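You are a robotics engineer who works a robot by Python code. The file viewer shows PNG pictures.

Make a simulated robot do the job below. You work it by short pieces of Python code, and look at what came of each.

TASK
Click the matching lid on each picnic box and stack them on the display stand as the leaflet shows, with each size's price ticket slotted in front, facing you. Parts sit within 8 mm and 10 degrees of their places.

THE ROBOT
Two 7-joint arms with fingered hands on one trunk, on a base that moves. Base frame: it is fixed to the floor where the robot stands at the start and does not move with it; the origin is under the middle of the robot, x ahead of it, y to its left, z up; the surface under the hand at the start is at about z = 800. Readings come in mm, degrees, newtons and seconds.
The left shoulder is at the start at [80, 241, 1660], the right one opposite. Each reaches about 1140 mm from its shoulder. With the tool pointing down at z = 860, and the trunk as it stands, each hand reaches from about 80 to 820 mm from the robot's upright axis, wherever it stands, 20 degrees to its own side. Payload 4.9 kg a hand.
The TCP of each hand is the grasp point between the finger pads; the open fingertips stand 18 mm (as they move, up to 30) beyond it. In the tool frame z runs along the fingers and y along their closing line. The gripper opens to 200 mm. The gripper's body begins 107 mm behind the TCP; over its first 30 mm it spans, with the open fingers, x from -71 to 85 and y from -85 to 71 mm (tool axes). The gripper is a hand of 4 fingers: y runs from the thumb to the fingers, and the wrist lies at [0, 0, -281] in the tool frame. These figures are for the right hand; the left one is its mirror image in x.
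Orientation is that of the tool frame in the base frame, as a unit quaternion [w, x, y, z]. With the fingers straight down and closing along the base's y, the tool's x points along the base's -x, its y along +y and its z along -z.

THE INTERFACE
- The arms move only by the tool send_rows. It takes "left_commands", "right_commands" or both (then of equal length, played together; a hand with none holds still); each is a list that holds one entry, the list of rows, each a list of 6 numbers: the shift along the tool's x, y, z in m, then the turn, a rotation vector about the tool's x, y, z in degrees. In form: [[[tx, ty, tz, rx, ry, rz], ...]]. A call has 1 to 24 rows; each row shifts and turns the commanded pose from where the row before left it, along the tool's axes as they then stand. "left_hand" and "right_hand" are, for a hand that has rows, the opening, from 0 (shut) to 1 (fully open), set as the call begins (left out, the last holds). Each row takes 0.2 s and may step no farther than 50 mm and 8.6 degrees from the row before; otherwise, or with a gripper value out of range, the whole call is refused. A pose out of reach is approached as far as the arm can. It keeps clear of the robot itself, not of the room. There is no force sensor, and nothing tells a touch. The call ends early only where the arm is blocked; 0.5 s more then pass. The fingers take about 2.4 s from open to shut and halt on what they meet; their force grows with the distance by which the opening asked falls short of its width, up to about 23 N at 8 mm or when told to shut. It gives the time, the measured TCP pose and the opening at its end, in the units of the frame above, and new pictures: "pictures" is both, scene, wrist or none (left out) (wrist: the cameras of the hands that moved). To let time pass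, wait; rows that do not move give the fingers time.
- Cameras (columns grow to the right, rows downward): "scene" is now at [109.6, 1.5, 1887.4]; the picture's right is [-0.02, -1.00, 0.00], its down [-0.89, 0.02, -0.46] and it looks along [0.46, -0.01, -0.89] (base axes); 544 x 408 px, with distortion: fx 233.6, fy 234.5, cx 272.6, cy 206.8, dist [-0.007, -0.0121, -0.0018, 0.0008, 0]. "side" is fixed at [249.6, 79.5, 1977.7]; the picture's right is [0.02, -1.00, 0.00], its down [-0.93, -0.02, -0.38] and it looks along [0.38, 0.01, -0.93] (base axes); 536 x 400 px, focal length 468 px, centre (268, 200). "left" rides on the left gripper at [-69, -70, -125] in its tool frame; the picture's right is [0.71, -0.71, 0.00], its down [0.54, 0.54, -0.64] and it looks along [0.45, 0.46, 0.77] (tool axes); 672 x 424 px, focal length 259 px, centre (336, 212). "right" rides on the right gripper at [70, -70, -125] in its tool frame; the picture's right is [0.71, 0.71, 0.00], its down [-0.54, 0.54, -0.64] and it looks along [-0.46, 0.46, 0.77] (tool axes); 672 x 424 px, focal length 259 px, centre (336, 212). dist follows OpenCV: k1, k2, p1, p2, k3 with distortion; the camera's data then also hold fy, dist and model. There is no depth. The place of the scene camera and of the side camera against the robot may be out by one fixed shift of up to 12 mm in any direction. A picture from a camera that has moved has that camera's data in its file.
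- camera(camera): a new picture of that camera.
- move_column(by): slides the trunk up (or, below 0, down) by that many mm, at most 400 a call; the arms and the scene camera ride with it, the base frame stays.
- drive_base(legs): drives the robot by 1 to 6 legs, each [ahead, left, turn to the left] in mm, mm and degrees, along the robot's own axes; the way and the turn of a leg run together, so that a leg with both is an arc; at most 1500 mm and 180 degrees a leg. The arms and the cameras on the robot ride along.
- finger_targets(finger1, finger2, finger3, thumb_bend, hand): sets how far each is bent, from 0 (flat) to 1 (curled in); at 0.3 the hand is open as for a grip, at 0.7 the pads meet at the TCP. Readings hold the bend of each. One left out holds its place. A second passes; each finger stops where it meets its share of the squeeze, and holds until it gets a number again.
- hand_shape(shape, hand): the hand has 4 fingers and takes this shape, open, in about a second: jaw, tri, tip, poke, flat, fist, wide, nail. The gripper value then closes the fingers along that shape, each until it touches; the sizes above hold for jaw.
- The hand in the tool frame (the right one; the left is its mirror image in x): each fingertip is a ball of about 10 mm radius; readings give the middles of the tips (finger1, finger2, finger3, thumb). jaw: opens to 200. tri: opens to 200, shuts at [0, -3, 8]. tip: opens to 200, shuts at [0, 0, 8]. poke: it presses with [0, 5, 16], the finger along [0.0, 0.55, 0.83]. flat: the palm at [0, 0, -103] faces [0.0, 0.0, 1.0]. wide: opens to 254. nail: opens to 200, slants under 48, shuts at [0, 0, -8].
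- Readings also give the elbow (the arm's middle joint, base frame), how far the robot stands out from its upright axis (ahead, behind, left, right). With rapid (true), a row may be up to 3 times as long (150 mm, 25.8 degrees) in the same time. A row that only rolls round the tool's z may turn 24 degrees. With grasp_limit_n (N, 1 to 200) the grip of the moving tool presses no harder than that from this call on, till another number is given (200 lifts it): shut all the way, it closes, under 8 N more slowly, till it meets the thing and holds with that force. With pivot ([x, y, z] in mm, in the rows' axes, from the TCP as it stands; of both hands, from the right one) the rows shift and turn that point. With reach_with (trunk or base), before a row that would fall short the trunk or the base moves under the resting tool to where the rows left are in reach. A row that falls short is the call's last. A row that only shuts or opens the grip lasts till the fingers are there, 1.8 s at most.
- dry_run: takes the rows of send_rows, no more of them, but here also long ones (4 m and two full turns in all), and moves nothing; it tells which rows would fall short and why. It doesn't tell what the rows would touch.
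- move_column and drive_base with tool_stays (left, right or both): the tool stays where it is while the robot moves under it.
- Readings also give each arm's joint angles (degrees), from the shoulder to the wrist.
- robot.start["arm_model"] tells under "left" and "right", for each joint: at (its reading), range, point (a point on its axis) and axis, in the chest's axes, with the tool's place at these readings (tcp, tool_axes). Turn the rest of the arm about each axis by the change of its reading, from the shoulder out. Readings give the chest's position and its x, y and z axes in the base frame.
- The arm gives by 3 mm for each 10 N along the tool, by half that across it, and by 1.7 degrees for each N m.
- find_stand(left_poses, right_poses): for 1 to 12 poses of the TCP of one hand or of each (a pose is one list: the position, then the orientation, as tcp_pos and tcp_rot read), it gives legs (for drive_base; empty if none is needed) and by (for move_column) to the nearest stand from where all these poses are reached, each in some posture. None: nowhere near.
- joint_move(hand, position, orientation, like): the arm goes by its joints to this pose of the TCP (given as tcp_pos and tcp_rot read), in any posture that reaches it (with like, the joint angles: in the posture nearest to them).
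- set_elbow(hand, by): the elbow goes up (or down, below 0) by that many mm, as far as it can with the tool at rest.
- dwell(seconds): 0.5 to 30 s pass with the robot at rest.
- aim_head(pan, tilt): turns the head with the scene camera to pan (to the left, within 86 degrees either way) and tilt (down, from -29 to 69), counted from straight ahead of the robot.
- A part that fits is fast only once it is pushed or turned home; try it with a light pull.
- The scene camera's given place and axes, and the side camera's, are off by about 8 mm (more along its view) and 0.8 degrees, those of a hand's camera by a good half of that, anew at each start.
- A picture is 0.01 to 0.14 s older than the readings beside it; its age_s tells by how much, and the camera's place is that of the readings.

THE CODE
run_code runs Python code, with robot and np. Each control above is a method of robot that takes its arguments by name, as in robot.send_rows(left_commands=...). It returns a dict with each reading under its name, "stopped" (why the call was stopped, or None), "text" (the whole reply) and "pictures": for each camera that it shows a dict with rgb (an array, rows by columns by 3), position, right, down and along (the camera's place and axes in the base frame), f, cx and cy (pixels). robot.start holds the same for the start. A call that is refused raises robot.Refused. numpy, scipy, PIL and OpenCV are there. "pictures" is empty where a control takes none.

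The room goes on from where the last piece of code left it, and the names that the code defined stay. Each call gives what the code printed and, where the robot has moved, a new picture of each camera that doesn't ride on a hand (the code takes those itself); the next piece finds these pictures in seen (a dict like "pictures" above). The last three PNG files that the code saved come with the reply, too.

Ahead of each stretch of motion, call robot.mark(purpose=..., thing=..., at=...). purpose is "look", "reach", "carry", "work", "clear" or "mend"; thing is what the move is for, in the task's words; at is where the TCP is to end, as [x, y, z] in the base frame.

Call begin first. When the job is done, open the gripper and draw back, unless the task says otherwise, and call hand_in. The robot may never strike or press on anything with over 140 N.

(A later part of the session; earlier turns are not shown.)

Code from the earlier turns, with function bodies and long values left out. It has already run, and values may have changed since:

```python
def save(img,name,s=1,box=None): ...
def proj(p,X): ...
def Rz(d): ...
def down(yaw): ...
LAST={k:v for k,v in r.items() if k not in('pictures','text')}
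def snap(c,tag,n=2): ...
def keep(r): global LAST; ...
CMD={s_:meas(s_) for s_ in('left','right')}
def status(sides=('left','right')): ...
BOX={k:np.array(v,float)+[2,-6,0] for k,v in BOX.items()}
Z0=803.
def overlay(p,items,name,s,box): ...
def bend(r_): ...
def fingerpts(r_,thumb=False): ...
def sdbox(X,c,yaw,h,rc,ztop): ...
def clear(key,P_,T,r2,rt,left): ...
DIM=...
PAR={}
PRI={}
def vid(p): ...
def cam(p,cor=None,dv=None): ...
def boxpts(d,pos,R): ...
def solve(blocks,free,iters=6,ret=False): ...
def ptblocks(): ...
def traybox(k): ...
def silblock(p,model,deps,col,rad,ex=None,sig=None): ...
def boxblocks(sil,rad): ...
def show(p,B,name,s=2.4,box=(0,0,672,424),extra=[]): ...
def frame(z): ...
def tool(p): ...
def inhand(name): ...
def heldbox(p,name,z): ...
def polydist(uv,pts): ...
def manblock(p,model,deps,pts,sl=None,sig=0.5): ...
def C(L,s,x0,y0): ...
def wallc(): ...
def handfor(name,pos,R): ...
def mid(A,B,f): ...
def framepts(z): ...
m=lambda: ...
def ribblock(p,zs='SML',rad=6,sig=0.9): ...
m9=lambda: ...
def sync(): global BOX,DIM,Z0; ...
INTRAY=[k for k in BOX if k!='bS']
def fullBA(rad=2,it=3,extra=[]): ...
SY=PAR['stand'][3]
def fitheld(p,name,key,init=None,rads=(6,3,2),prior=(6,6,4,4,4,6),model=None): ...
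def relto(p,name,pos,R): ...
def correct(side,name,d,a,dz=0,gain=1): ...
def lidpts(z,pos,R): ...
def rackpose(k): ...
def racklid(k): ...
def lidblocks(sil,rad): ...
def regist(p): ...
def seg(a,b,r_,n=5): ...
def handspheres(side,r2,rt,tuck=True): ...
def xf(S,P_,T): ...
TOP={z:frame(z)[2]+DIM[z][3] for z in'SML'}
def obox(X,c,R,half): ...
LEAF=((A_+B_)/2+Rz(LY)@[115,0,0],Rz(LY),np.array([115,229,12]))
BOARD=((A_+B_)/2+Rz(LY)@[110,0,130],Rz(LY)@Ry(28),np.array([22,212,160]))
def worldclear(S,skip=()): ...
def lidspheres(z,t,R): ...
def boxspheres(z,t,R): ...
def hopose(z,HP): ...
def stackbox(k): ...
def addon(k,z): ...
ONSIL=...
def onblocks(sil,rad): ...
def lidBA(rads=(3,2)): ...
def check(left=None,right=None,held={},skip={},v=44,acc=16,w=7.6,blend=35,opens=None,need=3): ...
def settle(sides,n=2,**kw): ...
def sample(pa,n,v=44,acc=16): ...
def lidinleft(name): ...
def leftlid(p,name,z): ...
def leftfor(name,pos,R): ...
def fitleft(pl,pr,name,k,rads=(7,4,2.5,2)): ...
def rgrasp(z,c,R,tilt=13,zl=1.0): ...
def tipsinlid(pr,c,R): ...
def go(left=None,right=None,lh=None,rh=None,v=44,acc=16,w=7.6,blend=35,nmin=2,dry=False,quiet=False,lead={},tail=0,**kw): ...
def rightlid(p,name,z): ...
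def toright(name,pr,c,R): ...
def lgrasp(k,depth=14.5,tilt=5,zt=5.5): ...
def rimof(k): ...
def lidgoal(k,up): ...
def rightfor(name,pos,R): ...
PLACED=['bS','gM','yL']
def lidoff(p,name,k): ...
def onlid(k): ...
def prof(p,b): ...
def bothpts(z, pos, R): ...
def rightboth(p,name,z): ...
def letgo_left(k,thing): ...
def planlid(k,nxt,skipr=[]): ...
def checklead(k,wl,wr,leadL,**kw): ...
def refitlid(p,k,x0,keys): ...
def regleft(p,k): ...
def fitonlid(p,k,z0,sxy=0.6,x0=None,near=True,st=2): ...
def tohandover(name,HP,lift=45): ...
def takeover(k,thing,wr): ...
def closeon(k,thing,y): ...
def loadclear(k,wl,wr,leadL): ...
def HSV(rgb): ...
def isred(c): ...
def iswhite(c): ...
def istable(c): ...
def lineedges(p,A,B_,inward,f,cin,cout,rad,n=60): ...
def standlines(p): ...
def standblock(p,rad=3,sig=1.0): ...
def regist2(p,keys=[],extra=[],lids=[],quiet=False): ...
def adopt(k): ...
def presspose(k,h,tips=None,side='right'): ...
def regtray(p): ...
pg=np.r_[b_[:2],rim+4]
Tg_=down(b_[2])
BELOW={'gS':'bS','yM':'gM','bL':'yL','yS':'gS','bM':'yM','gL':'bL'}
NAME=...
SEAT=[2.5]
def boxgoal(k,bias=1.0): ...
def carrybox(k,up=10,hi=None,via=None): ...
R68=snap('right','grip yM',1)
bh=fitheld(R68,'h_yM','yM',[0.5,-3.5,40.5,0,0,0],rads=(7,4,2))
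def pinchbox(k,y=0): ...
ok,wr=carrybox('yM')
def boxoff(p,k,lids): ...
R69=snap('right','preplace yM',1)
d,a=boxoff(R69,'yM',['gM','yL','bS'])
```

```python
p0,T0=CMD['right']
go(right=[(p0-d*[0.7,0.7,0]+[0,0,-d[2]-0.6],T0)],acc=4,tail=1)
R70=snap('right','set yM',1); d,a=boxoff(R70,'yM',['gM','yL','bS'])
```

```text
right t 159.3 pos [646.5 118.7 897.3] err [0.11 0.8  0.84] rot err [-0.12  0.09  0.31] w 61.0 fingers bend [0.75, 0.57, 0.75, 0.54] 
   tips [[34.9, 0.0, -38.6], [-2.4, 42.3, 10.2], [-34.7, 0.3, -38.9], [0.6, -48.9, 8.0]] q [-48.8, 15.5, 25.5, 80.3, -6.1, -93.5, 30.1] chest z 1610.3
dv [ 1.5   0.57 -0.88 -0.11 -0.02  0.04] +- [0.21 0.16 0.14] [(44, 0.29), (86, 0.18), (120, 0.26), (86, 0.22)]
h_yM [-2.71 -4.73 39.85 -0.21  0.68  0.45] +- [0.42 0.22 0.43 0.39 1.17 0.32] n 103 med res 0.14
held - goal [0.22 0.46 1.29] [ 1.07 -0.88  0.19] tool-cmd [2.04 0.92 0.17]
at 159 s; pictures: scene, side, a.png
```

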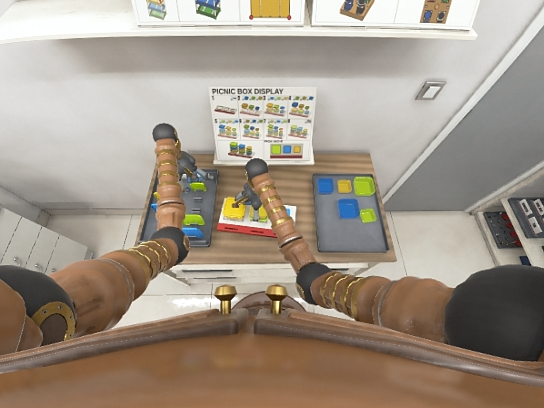

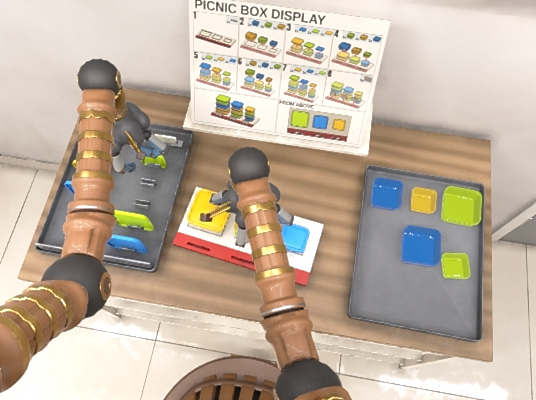

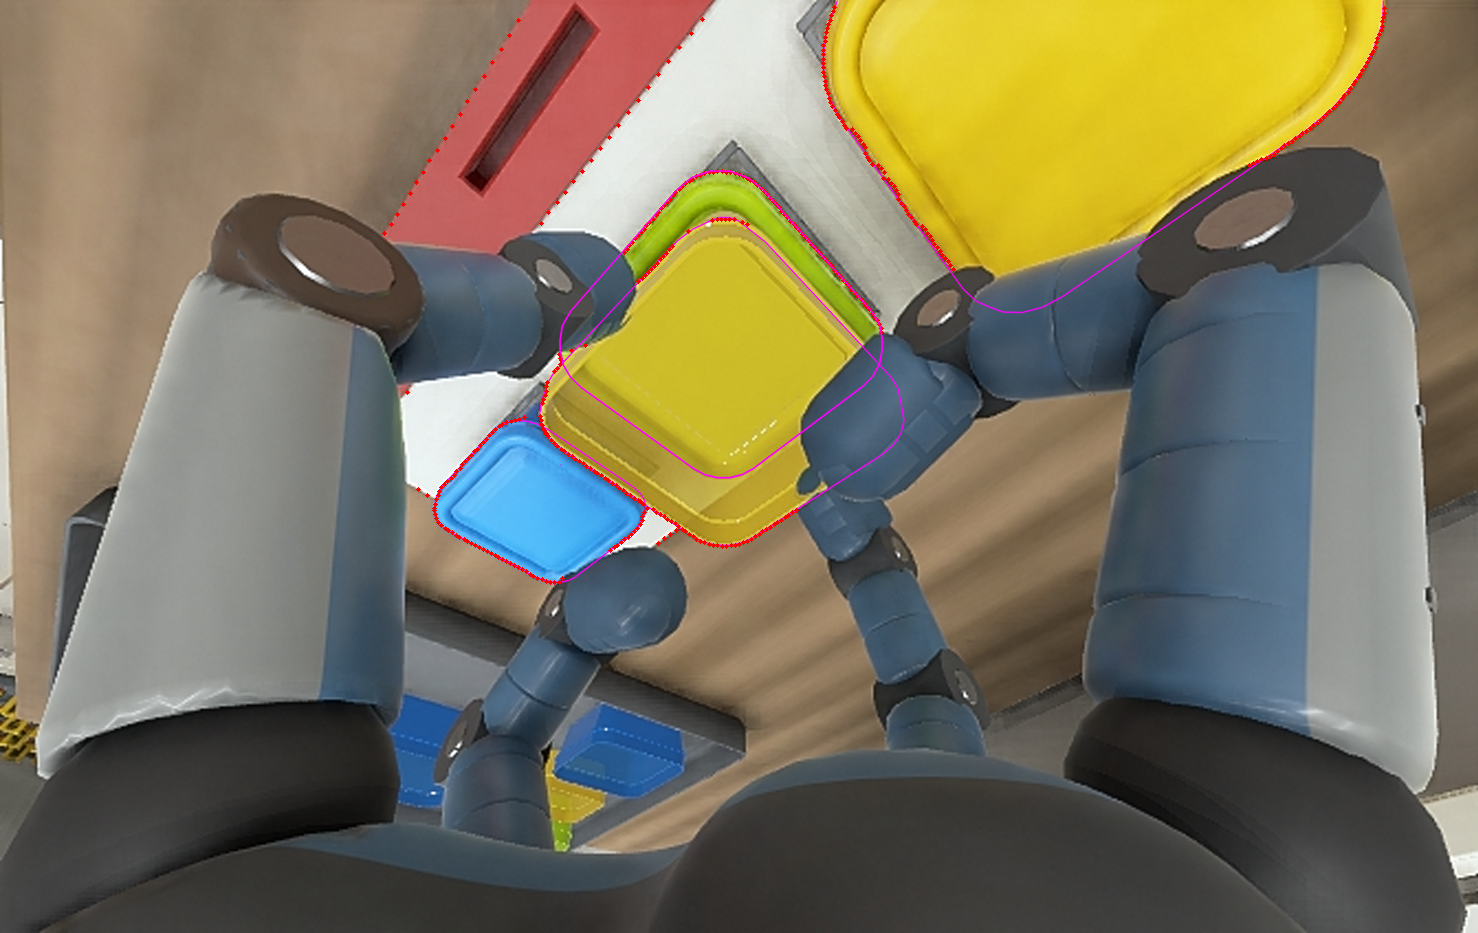

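```python
def releasebox(k,r2,rt,lids):
    robot.mark(purpose='clear',thing=NAME[k]+' picnic box',at=(CMD['right'][0]+[0,0,40]).round().tolist())
    keep(robot.finger_targets(finger2=bend(r2),thumb_bend=bend(rt),hand='right')); status(['right'])
    p=snap('right','rel '+k,1); B=regist2(p,[],lids=lids); pos,R=boxgoal(k)
    PAR['on_'+k]=np.r_[pos[:2],rimof(BELOW[k])[0][2]+3.6,SY]; PRI['on_'+k]=(PAR['on_'+k].copy(),np.array([3,3,.5,3]))
    for rad in(5,3,2):
        OB=onblocks([(p,k)],rad); sd=solve(OB,['on_'+k],5)
    print(k,'off its frame',PAR['on_'+k]-np.r_[frame(k[1])[:2],rimof(BELOW[k])[0][2],SY],'+-',sd['on_'+k],len(OB[0][0].e),np.median(np.abs(OB[0][0]())).round(2))
    TOP[k[1]]=rimof(k)[0][2]; PLACED.append(k); ONSIL.append((p,k)); show(p,B+OB,'a.png',2.2); return p
def tobox(k,y=0,dz=3.5,T=None,stop=22):
    b_=BOX[k]; rim=Z0+DIM[k[1]][3]; Tg_=down(b_[2]) if T is None else T; pg=np.r_[b_[:2],rim+dz]-y*Tg_[:,1]; p0,T0=CMD['right']
    hi=max(p0[2]+40,max(TOP[z] for z in'SML' if frame(z)[1]<p0[1]+20)+42)
    u=np.r_[p0[:2]-pg[:2],0]; u/=np.linalg.norm(u)
    wr=[(np.r_[p0[:2],hi],T0),(pg+u*40+[0,0,max(70,(hi-pg[2])*0.65)],mid(T0,Tg_,0.9)),(pg+[0,0,stop],Tg_)]; lead={'right':[(p0+[0,0,12],T0)]}
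    near=[z for z in'SML' if abs(frame(z)[1]-p0[1])<30]
    ok=check(right=wr,skip={'right':near},blend=22) and go(right=wr,blend=22,lead=lead,dry=True)
    if ok:
        robot.mark(purpose='reach',thing=NAME[k]+' picnic box',at=pg.round().tolist())
        go(right=wr,blend=22,lead=lead,tail=1)
        p=snap('right','pre '+k,1); B,e=regtray(p); show(p,B,'b.png',2); return pg,Tg_,e
SEAT[0]=3.6
R71=releasebox('yM',49,55,['gM','yL','bS'])
res=tobox('gS',y=-3)
```

```text
right t 160.3 pos [645.8 119.3 896.3] err [-0.59  1.4  -0.16] rot err [-0.19  0.19  0.31] w 64.7 fingers bend [0.75, 0.54, 0.75, 0.52] 
   tips [[34.9, 0.0, -38.6], [-1.0, 49.2, 9.1], [-34.7, 0.3, -38.9], [0.5, -55.6, 8.1]] q [-48.8, 15.5, 25.5, 80.2, -6.0, -93.5, 30.0] chest z 1610.2
dv [ 0.62 -0.23  0.71 -0.07 -0.04  0.01] +- [0.2  0.16 0.14] [(48, 0.21), (94, 0.21), (115, 0.25), (85, 0.14)]
yM off its frame [-3.23  1.34  3.73  0.04] +- [0.11 0.21 0.22 0.3 ] 100 0.21
16 rows {'right': (16.1, 'box_gS', 16), 'hands': (140.7, '((72), (57))', 1)}
16 rows: in reach
right t 164.7 pos [ 549.6 -394.4  863.6] err [-0.58 -1.02  2.86] rot err [-0.16  0.    0.03] w 65.0 fingers bend [0.75, 0.54, 0.75, 0.52] 
   tips [[34.9, 0.0, -38.6], [-1.0, 49.2, 9.1], [-34.7, 0.3, -38.9], [0.5, -55.6, 8.1]] q [-9.2, 14.9, 45.5, 79.5, -10.6, -89.7, -43.3] chest z 1610.8
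dv [ 0.28 -0.33 -1.18  0.05  0.01  0.11] [(23, 0.12), (42, 0.32), (125, 0.31), (117, 0.13), (148, 0.12)] tool-cmd [ 1.2  -1.02  0.18]
at 165 s; pictures: scene, side, a.png, b.png
```

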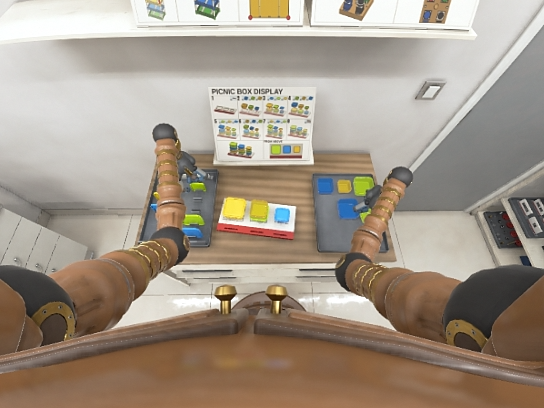

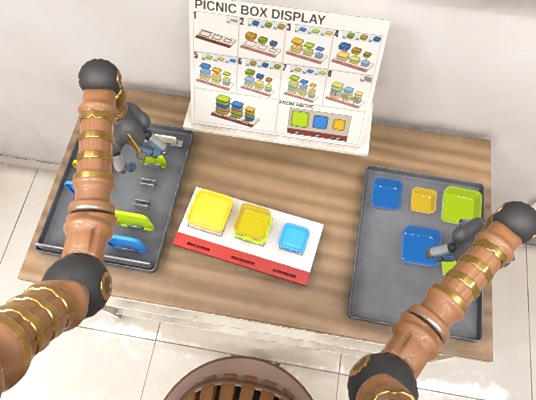

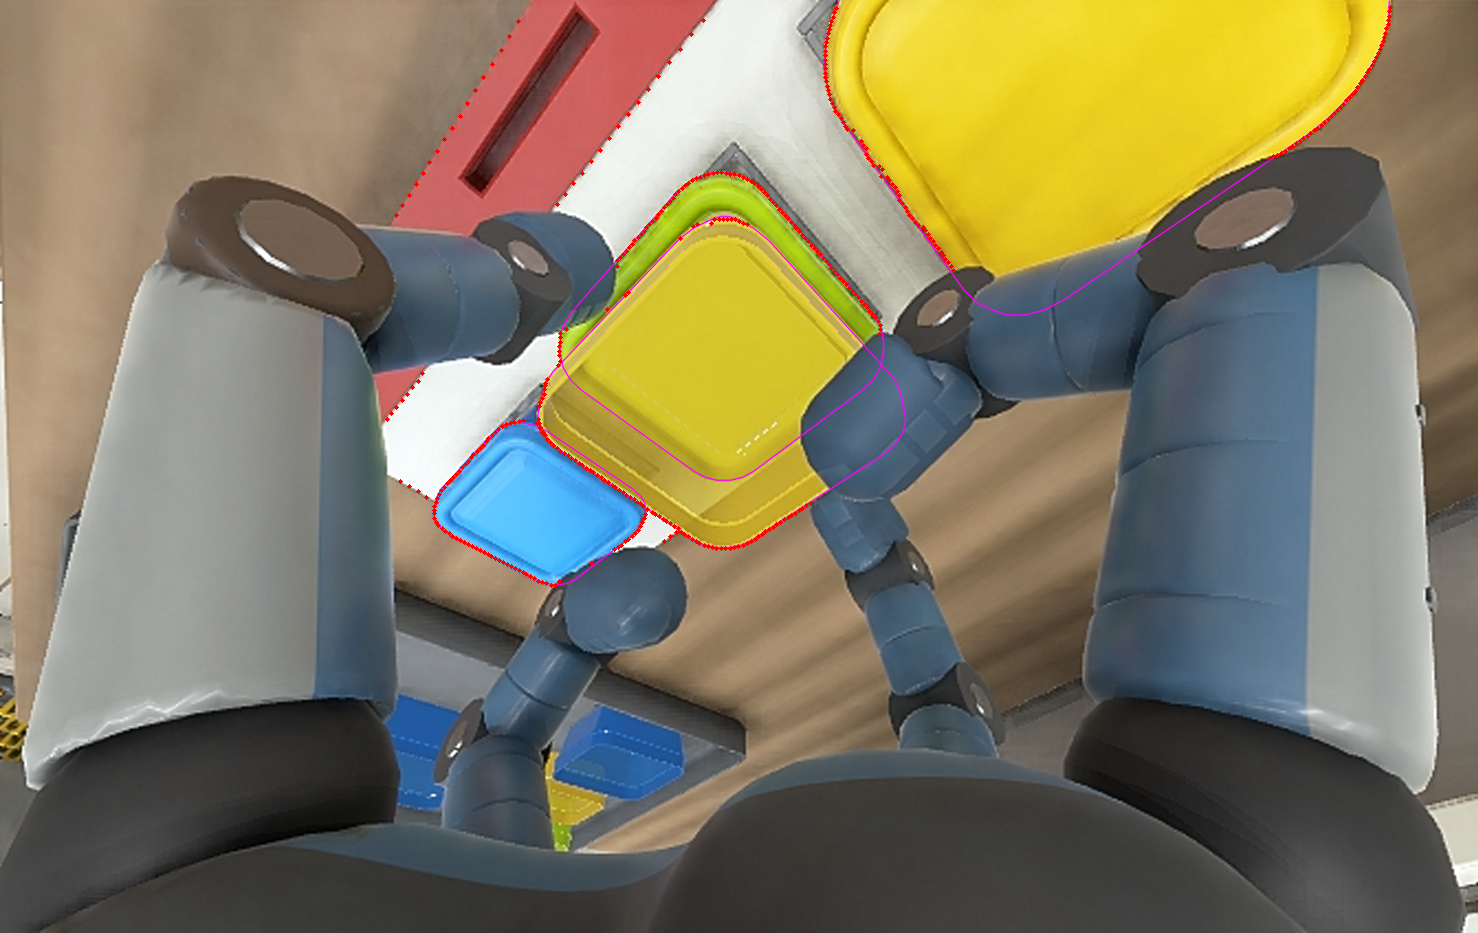

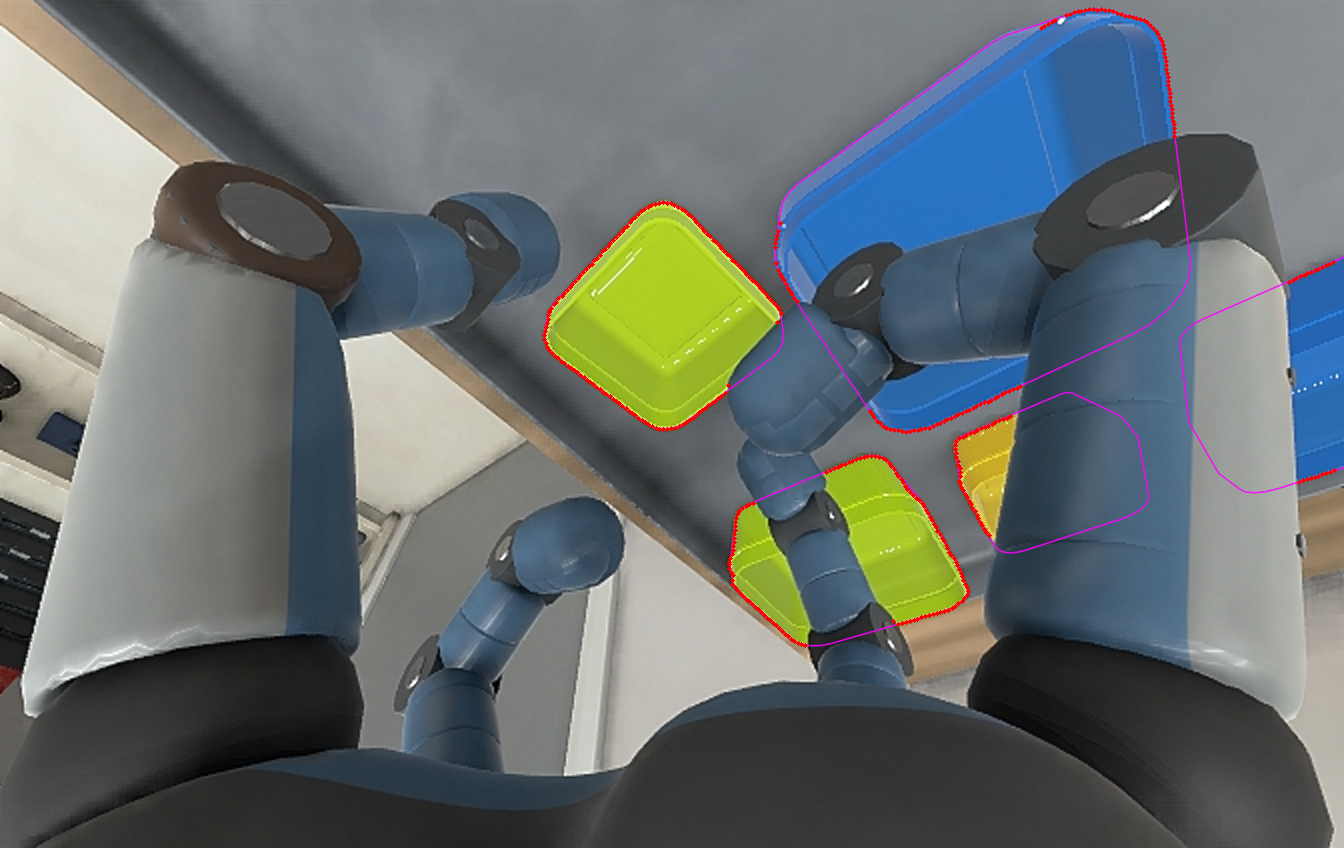

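```python
pg,Tg_,e=res
go(right=[(pg-e*[0.7,0.7,0],Tg_)],acc=8)
if pinchbox('gS',-3):
    ok,wr=carrybox('gS'); print(ok,[w[0] for w in wr])
    if ok and np.abs(PAR['h_gS'][3:]).max()<4:
        robot.mark(purpose='carry',thing='green small picnic box',at=(wr[-1][0]-[0,0,10]).round().tolist())
        go(right=wr,blend=16,tail=2)
        R72=snap('right','preplace gS',1); d,a=boxoff(R72,'gS',['bS'])
```

```text
right t 165.7 pos [ 550.2 -393.3  839.4] err [ 0.86 -0.63  0.66] rot err [-0.16  0.    0.03] w 65.0 fingers bend [0.75, 0.54, 0.75, 0.52] 
   tips [[34.9, 0.0, -38.6], [-1.0, 49.2, 9.1], [-34.7, 0.3, -38.9], [0.5, -55.6, 8.1]] q [-8.4, 15.3, 45.3, 75.7, -10.8, -86.3, -43.2] chest z 1610.8
right t 167.0 pos [ 550.1 -393.3  839.6] err [ 0.76 -0.63  0.86] rot err [-0.16  0.    0.03] w 55.8 fingers bend [0.75, 0.6, 0.75, 0.57] 
   tips [[34.9, 0.0, -38.6], [0.2, 33.1, 9.8], [-34.7, 0.3, -38.9], [0.4, -42.0, 7.0]] q [-8.4, 15.2, 45.3, 75.8, -10.8, -86.3, -43.2] chest z 1610.8
h_gS [-0.02 -5.22 34.92  1.28  0.43 -0.28] +- [0.5  0.24 0.51 0.41 0.71 0.26] n 129 med res 0.03
half width 37.55 want 37.772094996826
13 rows {'right': (17.6, 'box_bL', 0.5), 'hands': (243.6, '((72), (57))', 13), 'right load': (9.1, 'stackS', 13)}
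13 rows: in reach
True [array([ 549.34, -392.67,  894.74]), array([ 564.17, -303.9 ,  912.1 ]), array([616.9,  11.6, 912.1]), array([616.9 ,  11.6 , 897.81])]
right t 170.8 pos [616.4  12.7 899.3] err [-0.5   1.1   1.49] rot err [-0.23 -0.22  0.34] w 52.7 fingers bend [0.75, 0.59, 0.75, 0.58] 
   tips [[34.9, 0.0, -38.6], [-0.1, 35.6, 10.8], [-34.7, 0.3, -38.9], [0.2, -37.8, 5.7]] q [-45.5, 7.7, 28.9, 90.1, -4.9, -95.6, 23.7] chest z 1610.5
dv [ 0.83 -0.82 -0.26 -0.03 -0.06 -0.  ] +- [0.26 0.25 0.4 ] [(36, 0.22), (81, 0.22)]
h_gS [ 0.13 -4.77 33.93  4.71 -0.01 -0.57] +- [0.44 0.24 0.47 0.58 0.62 0.36] n 125 med res 0.11
held - goal [ 3.   -0.94 11.6 ] [0.33 3.24 0.62] tool-cmd [ 2.44 -0.8   0.61]
at 171 s; pictures: scene, side, a.png
```

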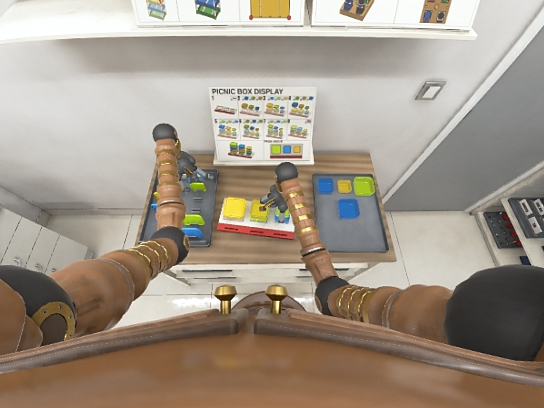

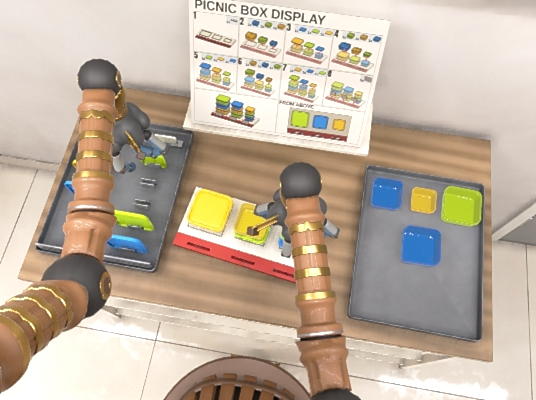

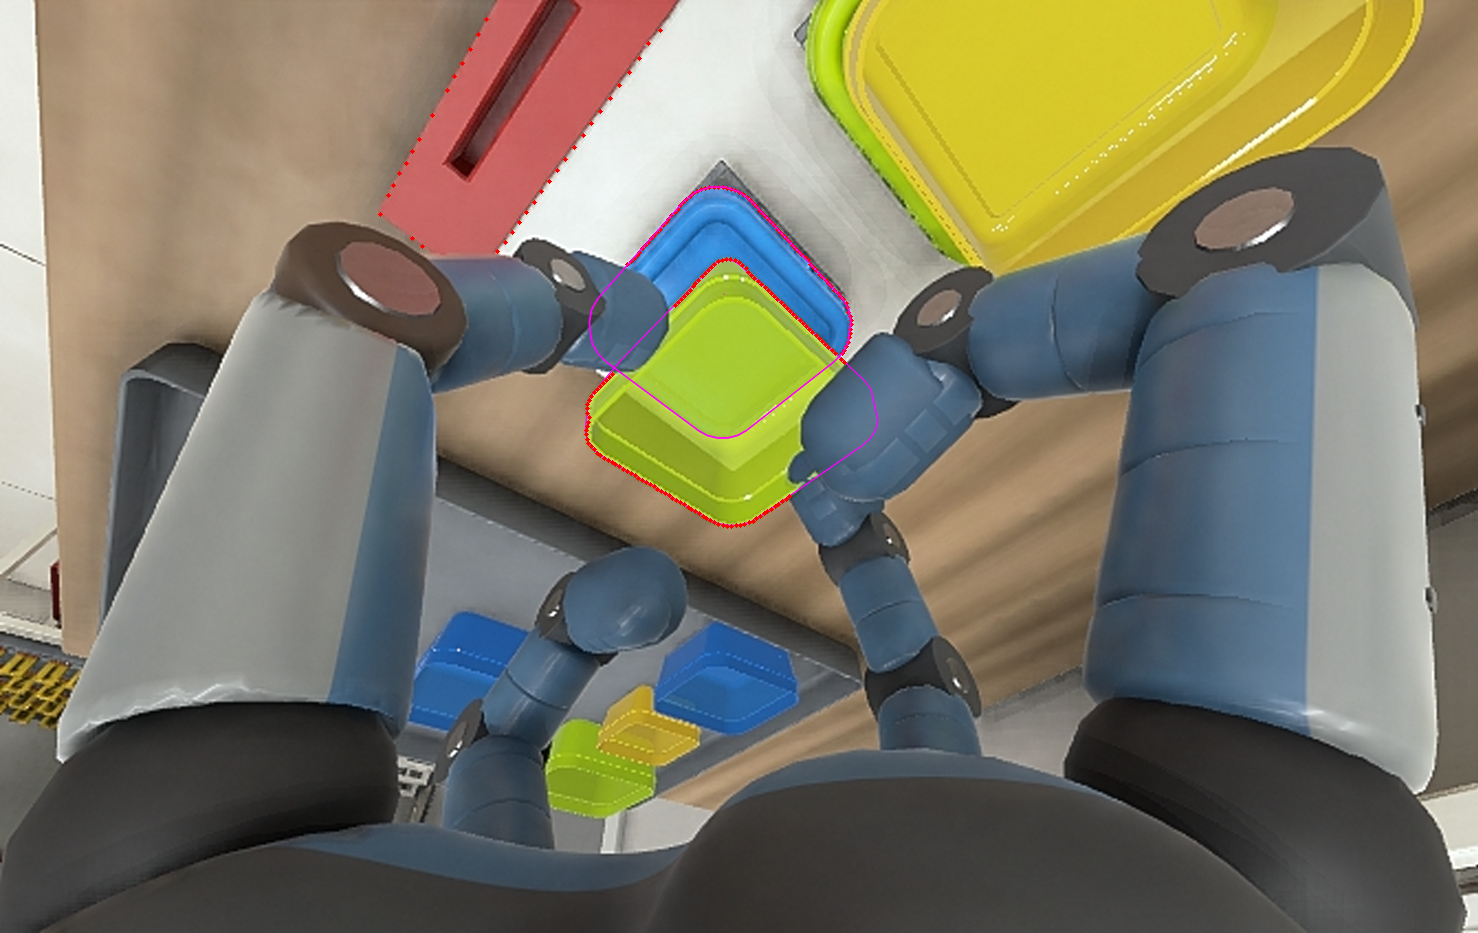

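```python
def setbox(k,d,a,lids,g=0.75):
    go(right=[correct('right','h_'+k,d*[g,g,1],a,-0.4,0.9)],acc=4,tail=1)
    p=snap('right','set '+k,1); return boxoff(p,k,lids)
d,a=setbox('gS',d,a,['bS'])
if np.linalg.norm(d[:2])<2.2 and d[2]<1.6:
    R73=releasebox('gS',61,61,['bS'])
    res=tobox('bL')
```

```text
right t 172.1 pos [614.5  14.  887.1] err [1.59 1.55 1.14] rot err [-0.29 -0.13  0.4 ] w 52.6 fingers bend [0.75, 0.59, 0.75, 0.58] 
   tips [[34.9, 0.0, -38.6], [-0.1, 35.6, 10.8], [-34.7, 0.3, -38.9], [0.5, -37.4, 4.7]] q [-46.6, 5.3, 28.2, 91.0, -4.5, -91.5, 26.0] chest z 1610.6
dv [ 0.61 -0.78  0.87 -0.04 -0.02  0.03] +- [0.25 0.24 0.38] [(34, 0.34), (76, 0.11)]
h_gS [ 0.26 -4.9  33.96  5.03  0.16 -0.13] +- [0.42 0.23 0.45 0.56 0.59 0.35] n 123 med res 0.18
held - goal [1.57 0.47 1.22] [ 0.4   0.46 -0.45] tool-cmd [ 3.28 -0.3   2.27]
right t 173.3 pos [614.4  13.9 886.2] err [1.49 1.45 0.24] rot err [-0.12 -0.15  0.25] w 68.7 fingers bend [0.75, 0.51, 0.75, 0.49] 
   tips [[34.9, 0.0, -38.6], [-0.3, 56.6, 7.7], [-34.7, 0.3, -38.9], [0.1, -60.3, 7.1]] q [-46.5, 5.4, 28.2, 90.9, -4.4, -91.5, 26.0] chest z 1610.5
dv [ 0.23 -1.07  0.56 -0.02  0.02  0.  ] +- [0.24 0.24 0.4 ] [(29, 0.77), (102, 0.18)]
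gS off its frame [-0.21  1.44  4.91 -0.36] +- [0.09 0.14 0.19 0.25] 139 0.02
11 rows {'right': (8.9, 'box_bL', 11), 'hands': (245.4, '((72), (57))', 1)}
12 rows: in reach
right t 176.8 pos [ 598.3 -309.4  868. ] err [ 0.88  1.18 -0.5 ] rot err [ 0.01  0.16 -0.07] w 70.3 fingers bend [0.75, 0.49, 0.75, 0.49] 
   tips [[34.9, 0.0, -38.6], [-0.2, 60.6, 8.0], [-34.7, 0.3, -38.9], [-0.2, -62.6, 8.5]] q [-17.7, 14.6, 43.2, 80.1, -9.8, -90.8, -25.6] chest z 1609.7
dv [ 0.72 -0.18  0.3   0.02  0.04  0.05] [(30, 0.12), (48, 0.12), (130, 0.11), (183, 0.11)] tool-cmd [ 3.72 -0.6  -1.13]
at 177 s; pictures: scene, side, a.png, b.png
```

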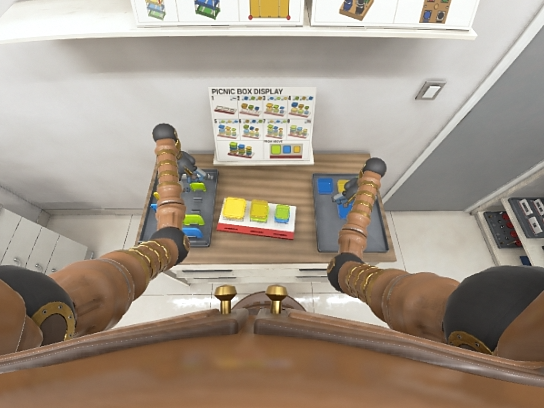

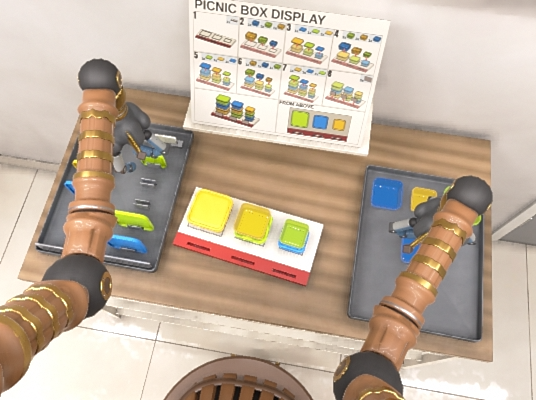

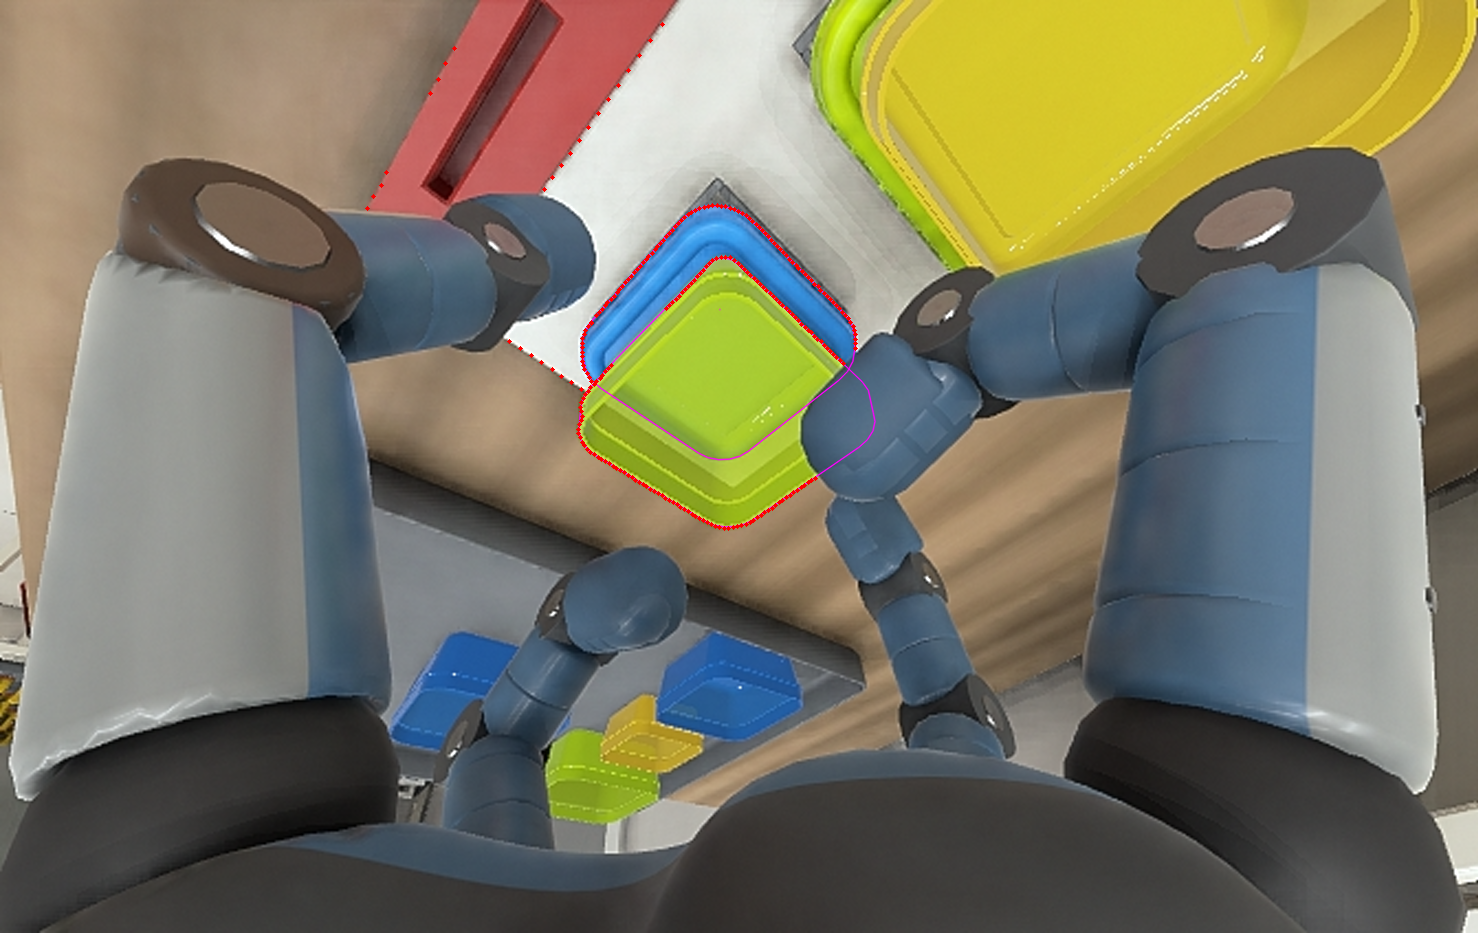

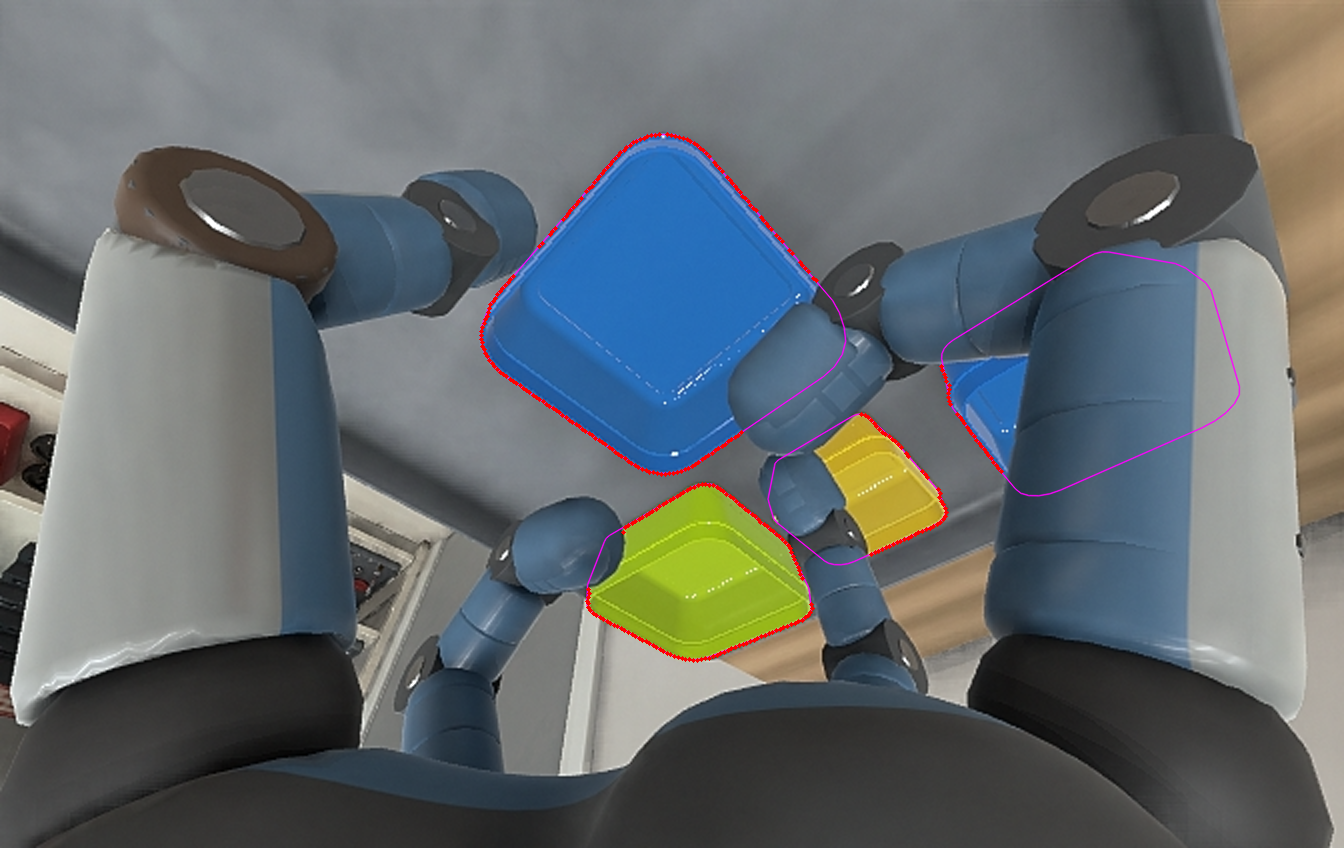

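```python
pg,Tg_,e=res
go(right=[(pg-e*[0.7,0.7,0],Tg_)],acc=8)
if pinchbox('bL',0):
    ok,wr=carrybox('bL'); print(ok,[w[0] for w in wr])
    if ok and np.abs(PAR['h_bL'][3:]).max()<4:
        robot.mark(purpose='carry',thing='blue large picnic box',at=(wr[-1][0]-[0,0,10]).round().tolist())
        go(right=wr,blend=16,tail=2)
        R74=snap('right','preplace bL',1); d,a=boxoff(R74,'bL',['yL'])
```

```text
right t 177.8 pos [ 595.4 -309.9  846. ] err [ 0.59  0.26 -0.5 ] rot err [0.01 0.16 0.09] w 70.3 fingers bend [0.75, 0.49, 0.75, 0.49] 
   tips [[34.9, 0.0, -38.6], [-0.2, 60.6, 8.0], [-34.7, 0.3, -38.9], [-0.2, -62.6, 8.5]] q [-17.2, 14.3, 43.1, 77.4, -9.6, -87.8, -25.5] chest z 1609.7
right t 179.0 pos [ 595.3 -309.9  846. ] err [ 0.49  0.26 -0.5 ] rot err [ 0.01  0.16 -0.07] w 66.1 fingers bend [0.75, 0.54, 0.75, 0.51] 
   tips [[34.9, 0.0, -38.6], [0.4, 50.6, 9.7], [-34.7, 0.3, -38.9], [0.3, -55.7, 7.9]] q [-17.3, 14.3, 43.1, 77.4, -9.6, -87.8, -25.5] chest z 1609.7
h_bL [ 0.73 -3.41 42.71 -0.04 -0.21 -0.22] +- [0.3  0.14 0.34 0.2  0.41 0.13] n 193 med res 0.01
half width 53.150000000000006 want 53.740565915026814
17 rows {'right': (33.0, 'table', 0.5), 'hands': (45.3, '((92), (60))', 15), 'right load': (9.1, 'stackL', 17)}
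17 rows: in reach
True [array([ 594.81, -310.16,  902.5 ]), array([ 609.59, -221.38,  959.75]), array([684.45, 228.34, 959.75]), array([684.45, 228.34, 913.37])]
right t 183.6 pos [681.9 229.2 912.8] err [-2.55  0.86 -0.57] rot err [-0.05  0.    0.19] w 65.3 fingers bend [0.75, 0.53, 0.75, 0.51] 
   tips [[34.9, 0.0, -38.6], [0.4, 50.6, 9.7], [-34.7, 0.3, -38.9], [0.3, -55.1, 8.1]] q [-53.5, 27.5, 26.2, 65.8, -11.7, -90.6, 37.4] chest z 1611.6
dv [ 0.29 -1.24  0.43 -0.02 -0.06  0.06] +- [0.25 0.24 0.51] [(70, 0.25), (102, 0.2)]
h_bL [ 1.5  -3.62 42.72  0.49 -0.04  0.37] +- [0.29 0.13 0.32 0.2  0.39 0.13] n 186 med res 0.02
held - goal [-1.42 -1.15  9.89] [ 0.18  0.47 -0.53] tool-cmd [-1.44 -1.83 -0.1 ]
at 184 s; pictures: scene, side, a.png
```

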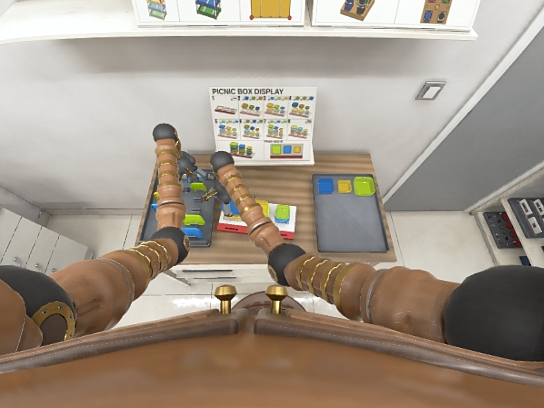

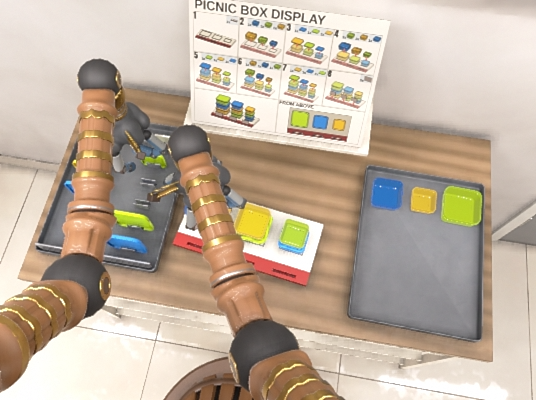

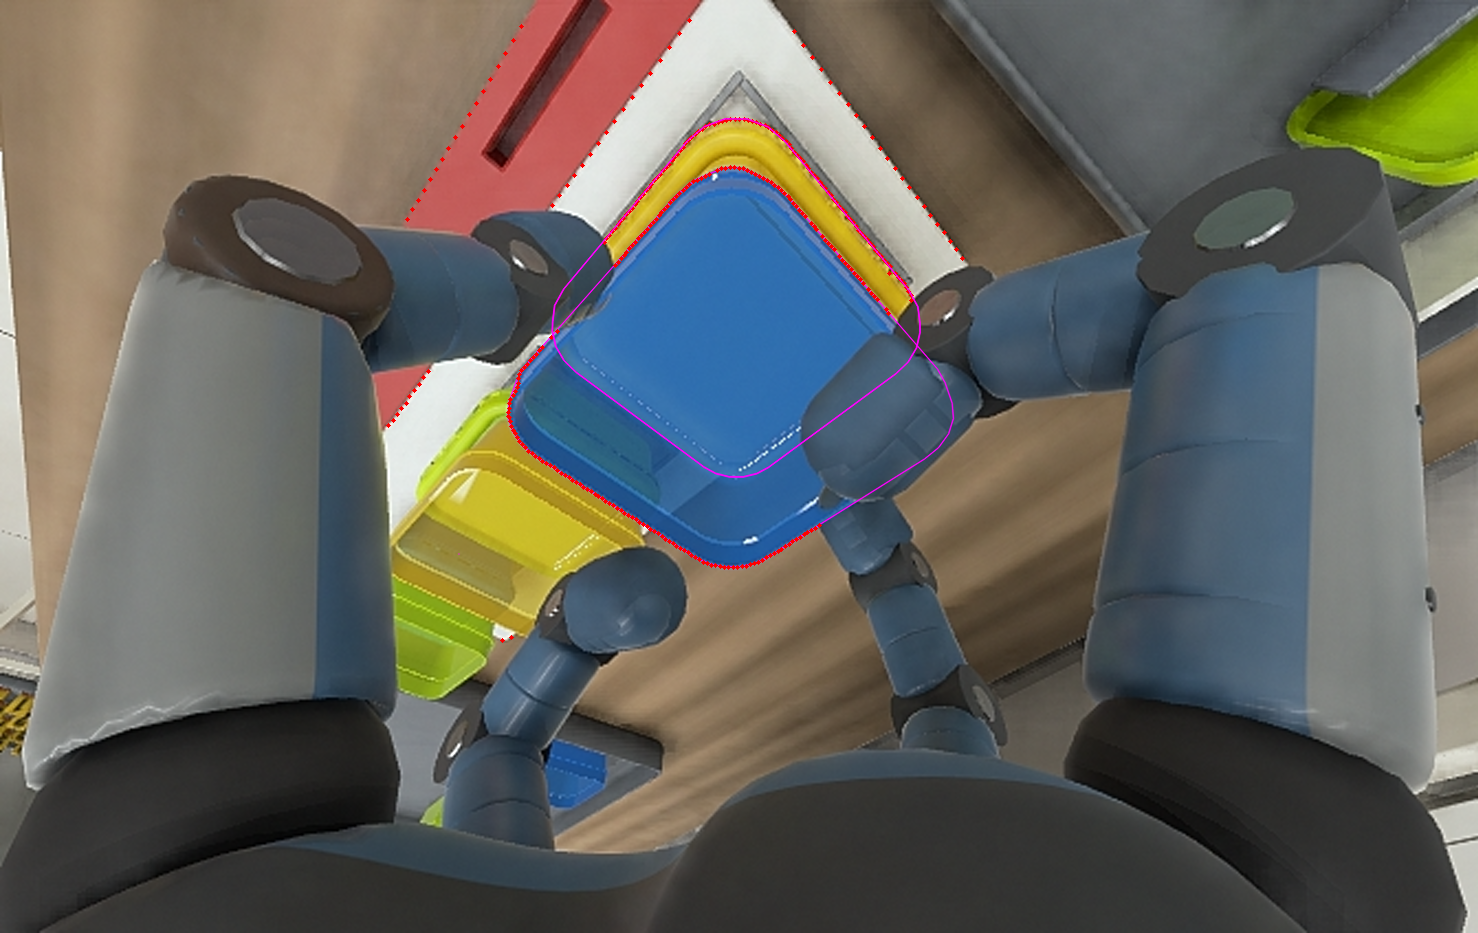

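```python
d,a=setbox('bL',d,a,['yL'])
if np.linalg.norm(d[:2])<2.2 and d[2]<1.6:
    R75=releasebox('bL',58,63,['yL'])
def boxedges(B):
    c,R,h=B; s=[np.array(x) for x in((-1,-1),(-1,1),(1,1),(1,-1))]
    return [('line',np.array([c+R@(h*[a,b,z]) for a,b in s])) for z in(-1,1)]
L75=snap('left','near gS',1); S75=snap('side','ledge',4); C75=snap('scene','ledge',4)
overlay(S75,boxedges(LEAF)+boxedges(BOARD),'b.png',4,(130,0,400,200))
c0,R_,h_=LEAF; X=np.array([c0+R_@(h_*[a,1,z]) for a,z in((-1,-1),(-0.5,-1),(0,-1),(1,-1),(-1,1),(0,1))]); print(X,proj(cam(L75),X))
save(L75['rgb'],'c.png',5,(0,120,200,330))
```

```text
right t 184.5 pos [685.4 229.  903.6] err [ 0.17 -0.34  0.49] rot err [-0.33  0.25  0.13] w 65.1 fingers bend [0.75, 0.53, 0.75, 0.51] 
   tips [[34.9, 0.0, -38.6], [0.4, 50.6, 9.7], [-34.7, 0.3, -38.9], [0.3, -55.1, 8.1]] q [-53.0, 28.0, 25.9, 63.6, -12.1, -88.7, 37.1] chest z 1611.7
dv [ 0.54 -1.67  0.02 -0.04 -0.08  0.04] +- [0.24 0.24 0.48] [(62, 0.38), (103, 0.16)]
h_bL [ 2.06 -4.05 41.87  0.46  0.24  0.37] +- [0.3  0.13 0.33 0.2  0.4  0.13] n 190 med res 0.05
held - goal [ 1.37 -0.41  0.82] [ 0.23 -0.04  0.07] tool-cmd [ 0.57 -2.58  0.27]
right t 185.4 pos [683.2 229.8 902.9] err [-2.03  0.46 -0.21] rot err [-0.17  0.22  0.13] w 72.7 fingers bend [0.75, 0.5, 0.75, 0.47] 
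   tips [[34.9, 0.0, -38.6], [-0.7, 60.8, 9.2], [-34.7, 0.3, -38.9], [0.3, -64.9, 8.0]] q [-53.0, 27.9, 25.9, 63.6, -12.1, -88.6, 37.1] chest z 1611.6
dv [ 0.17 -0.63 -0.41  0.03 -0.05  0.02] +- [0.23 0.23 0.47] [(69, 0.34), (131, 0.21)]
bL off its frame [-0.04 -2.53  4.8  -0.01] +- [0.05 0.07 0.12 0.13] 215 0.02
[[ 852.52  291.11  958.  ]
 [ 909.29  282.    958.  ]
 [ 966.07  272.9   958.  ]
 [1079.61  254.68  958.  ]
 [ 852.52  291.11  982.  ]
 [ 966.07  272.9   982.  ]] [[ 34.06 186.61]
 [ 10.42 252.87]
 [ -6.69 300.84]
 [-29.81 365.65]
 [-19.35 218.61]
 [-48.73 337.72]]
at 185 s; pictures: scene, side, a.png, b.png, c.png
```

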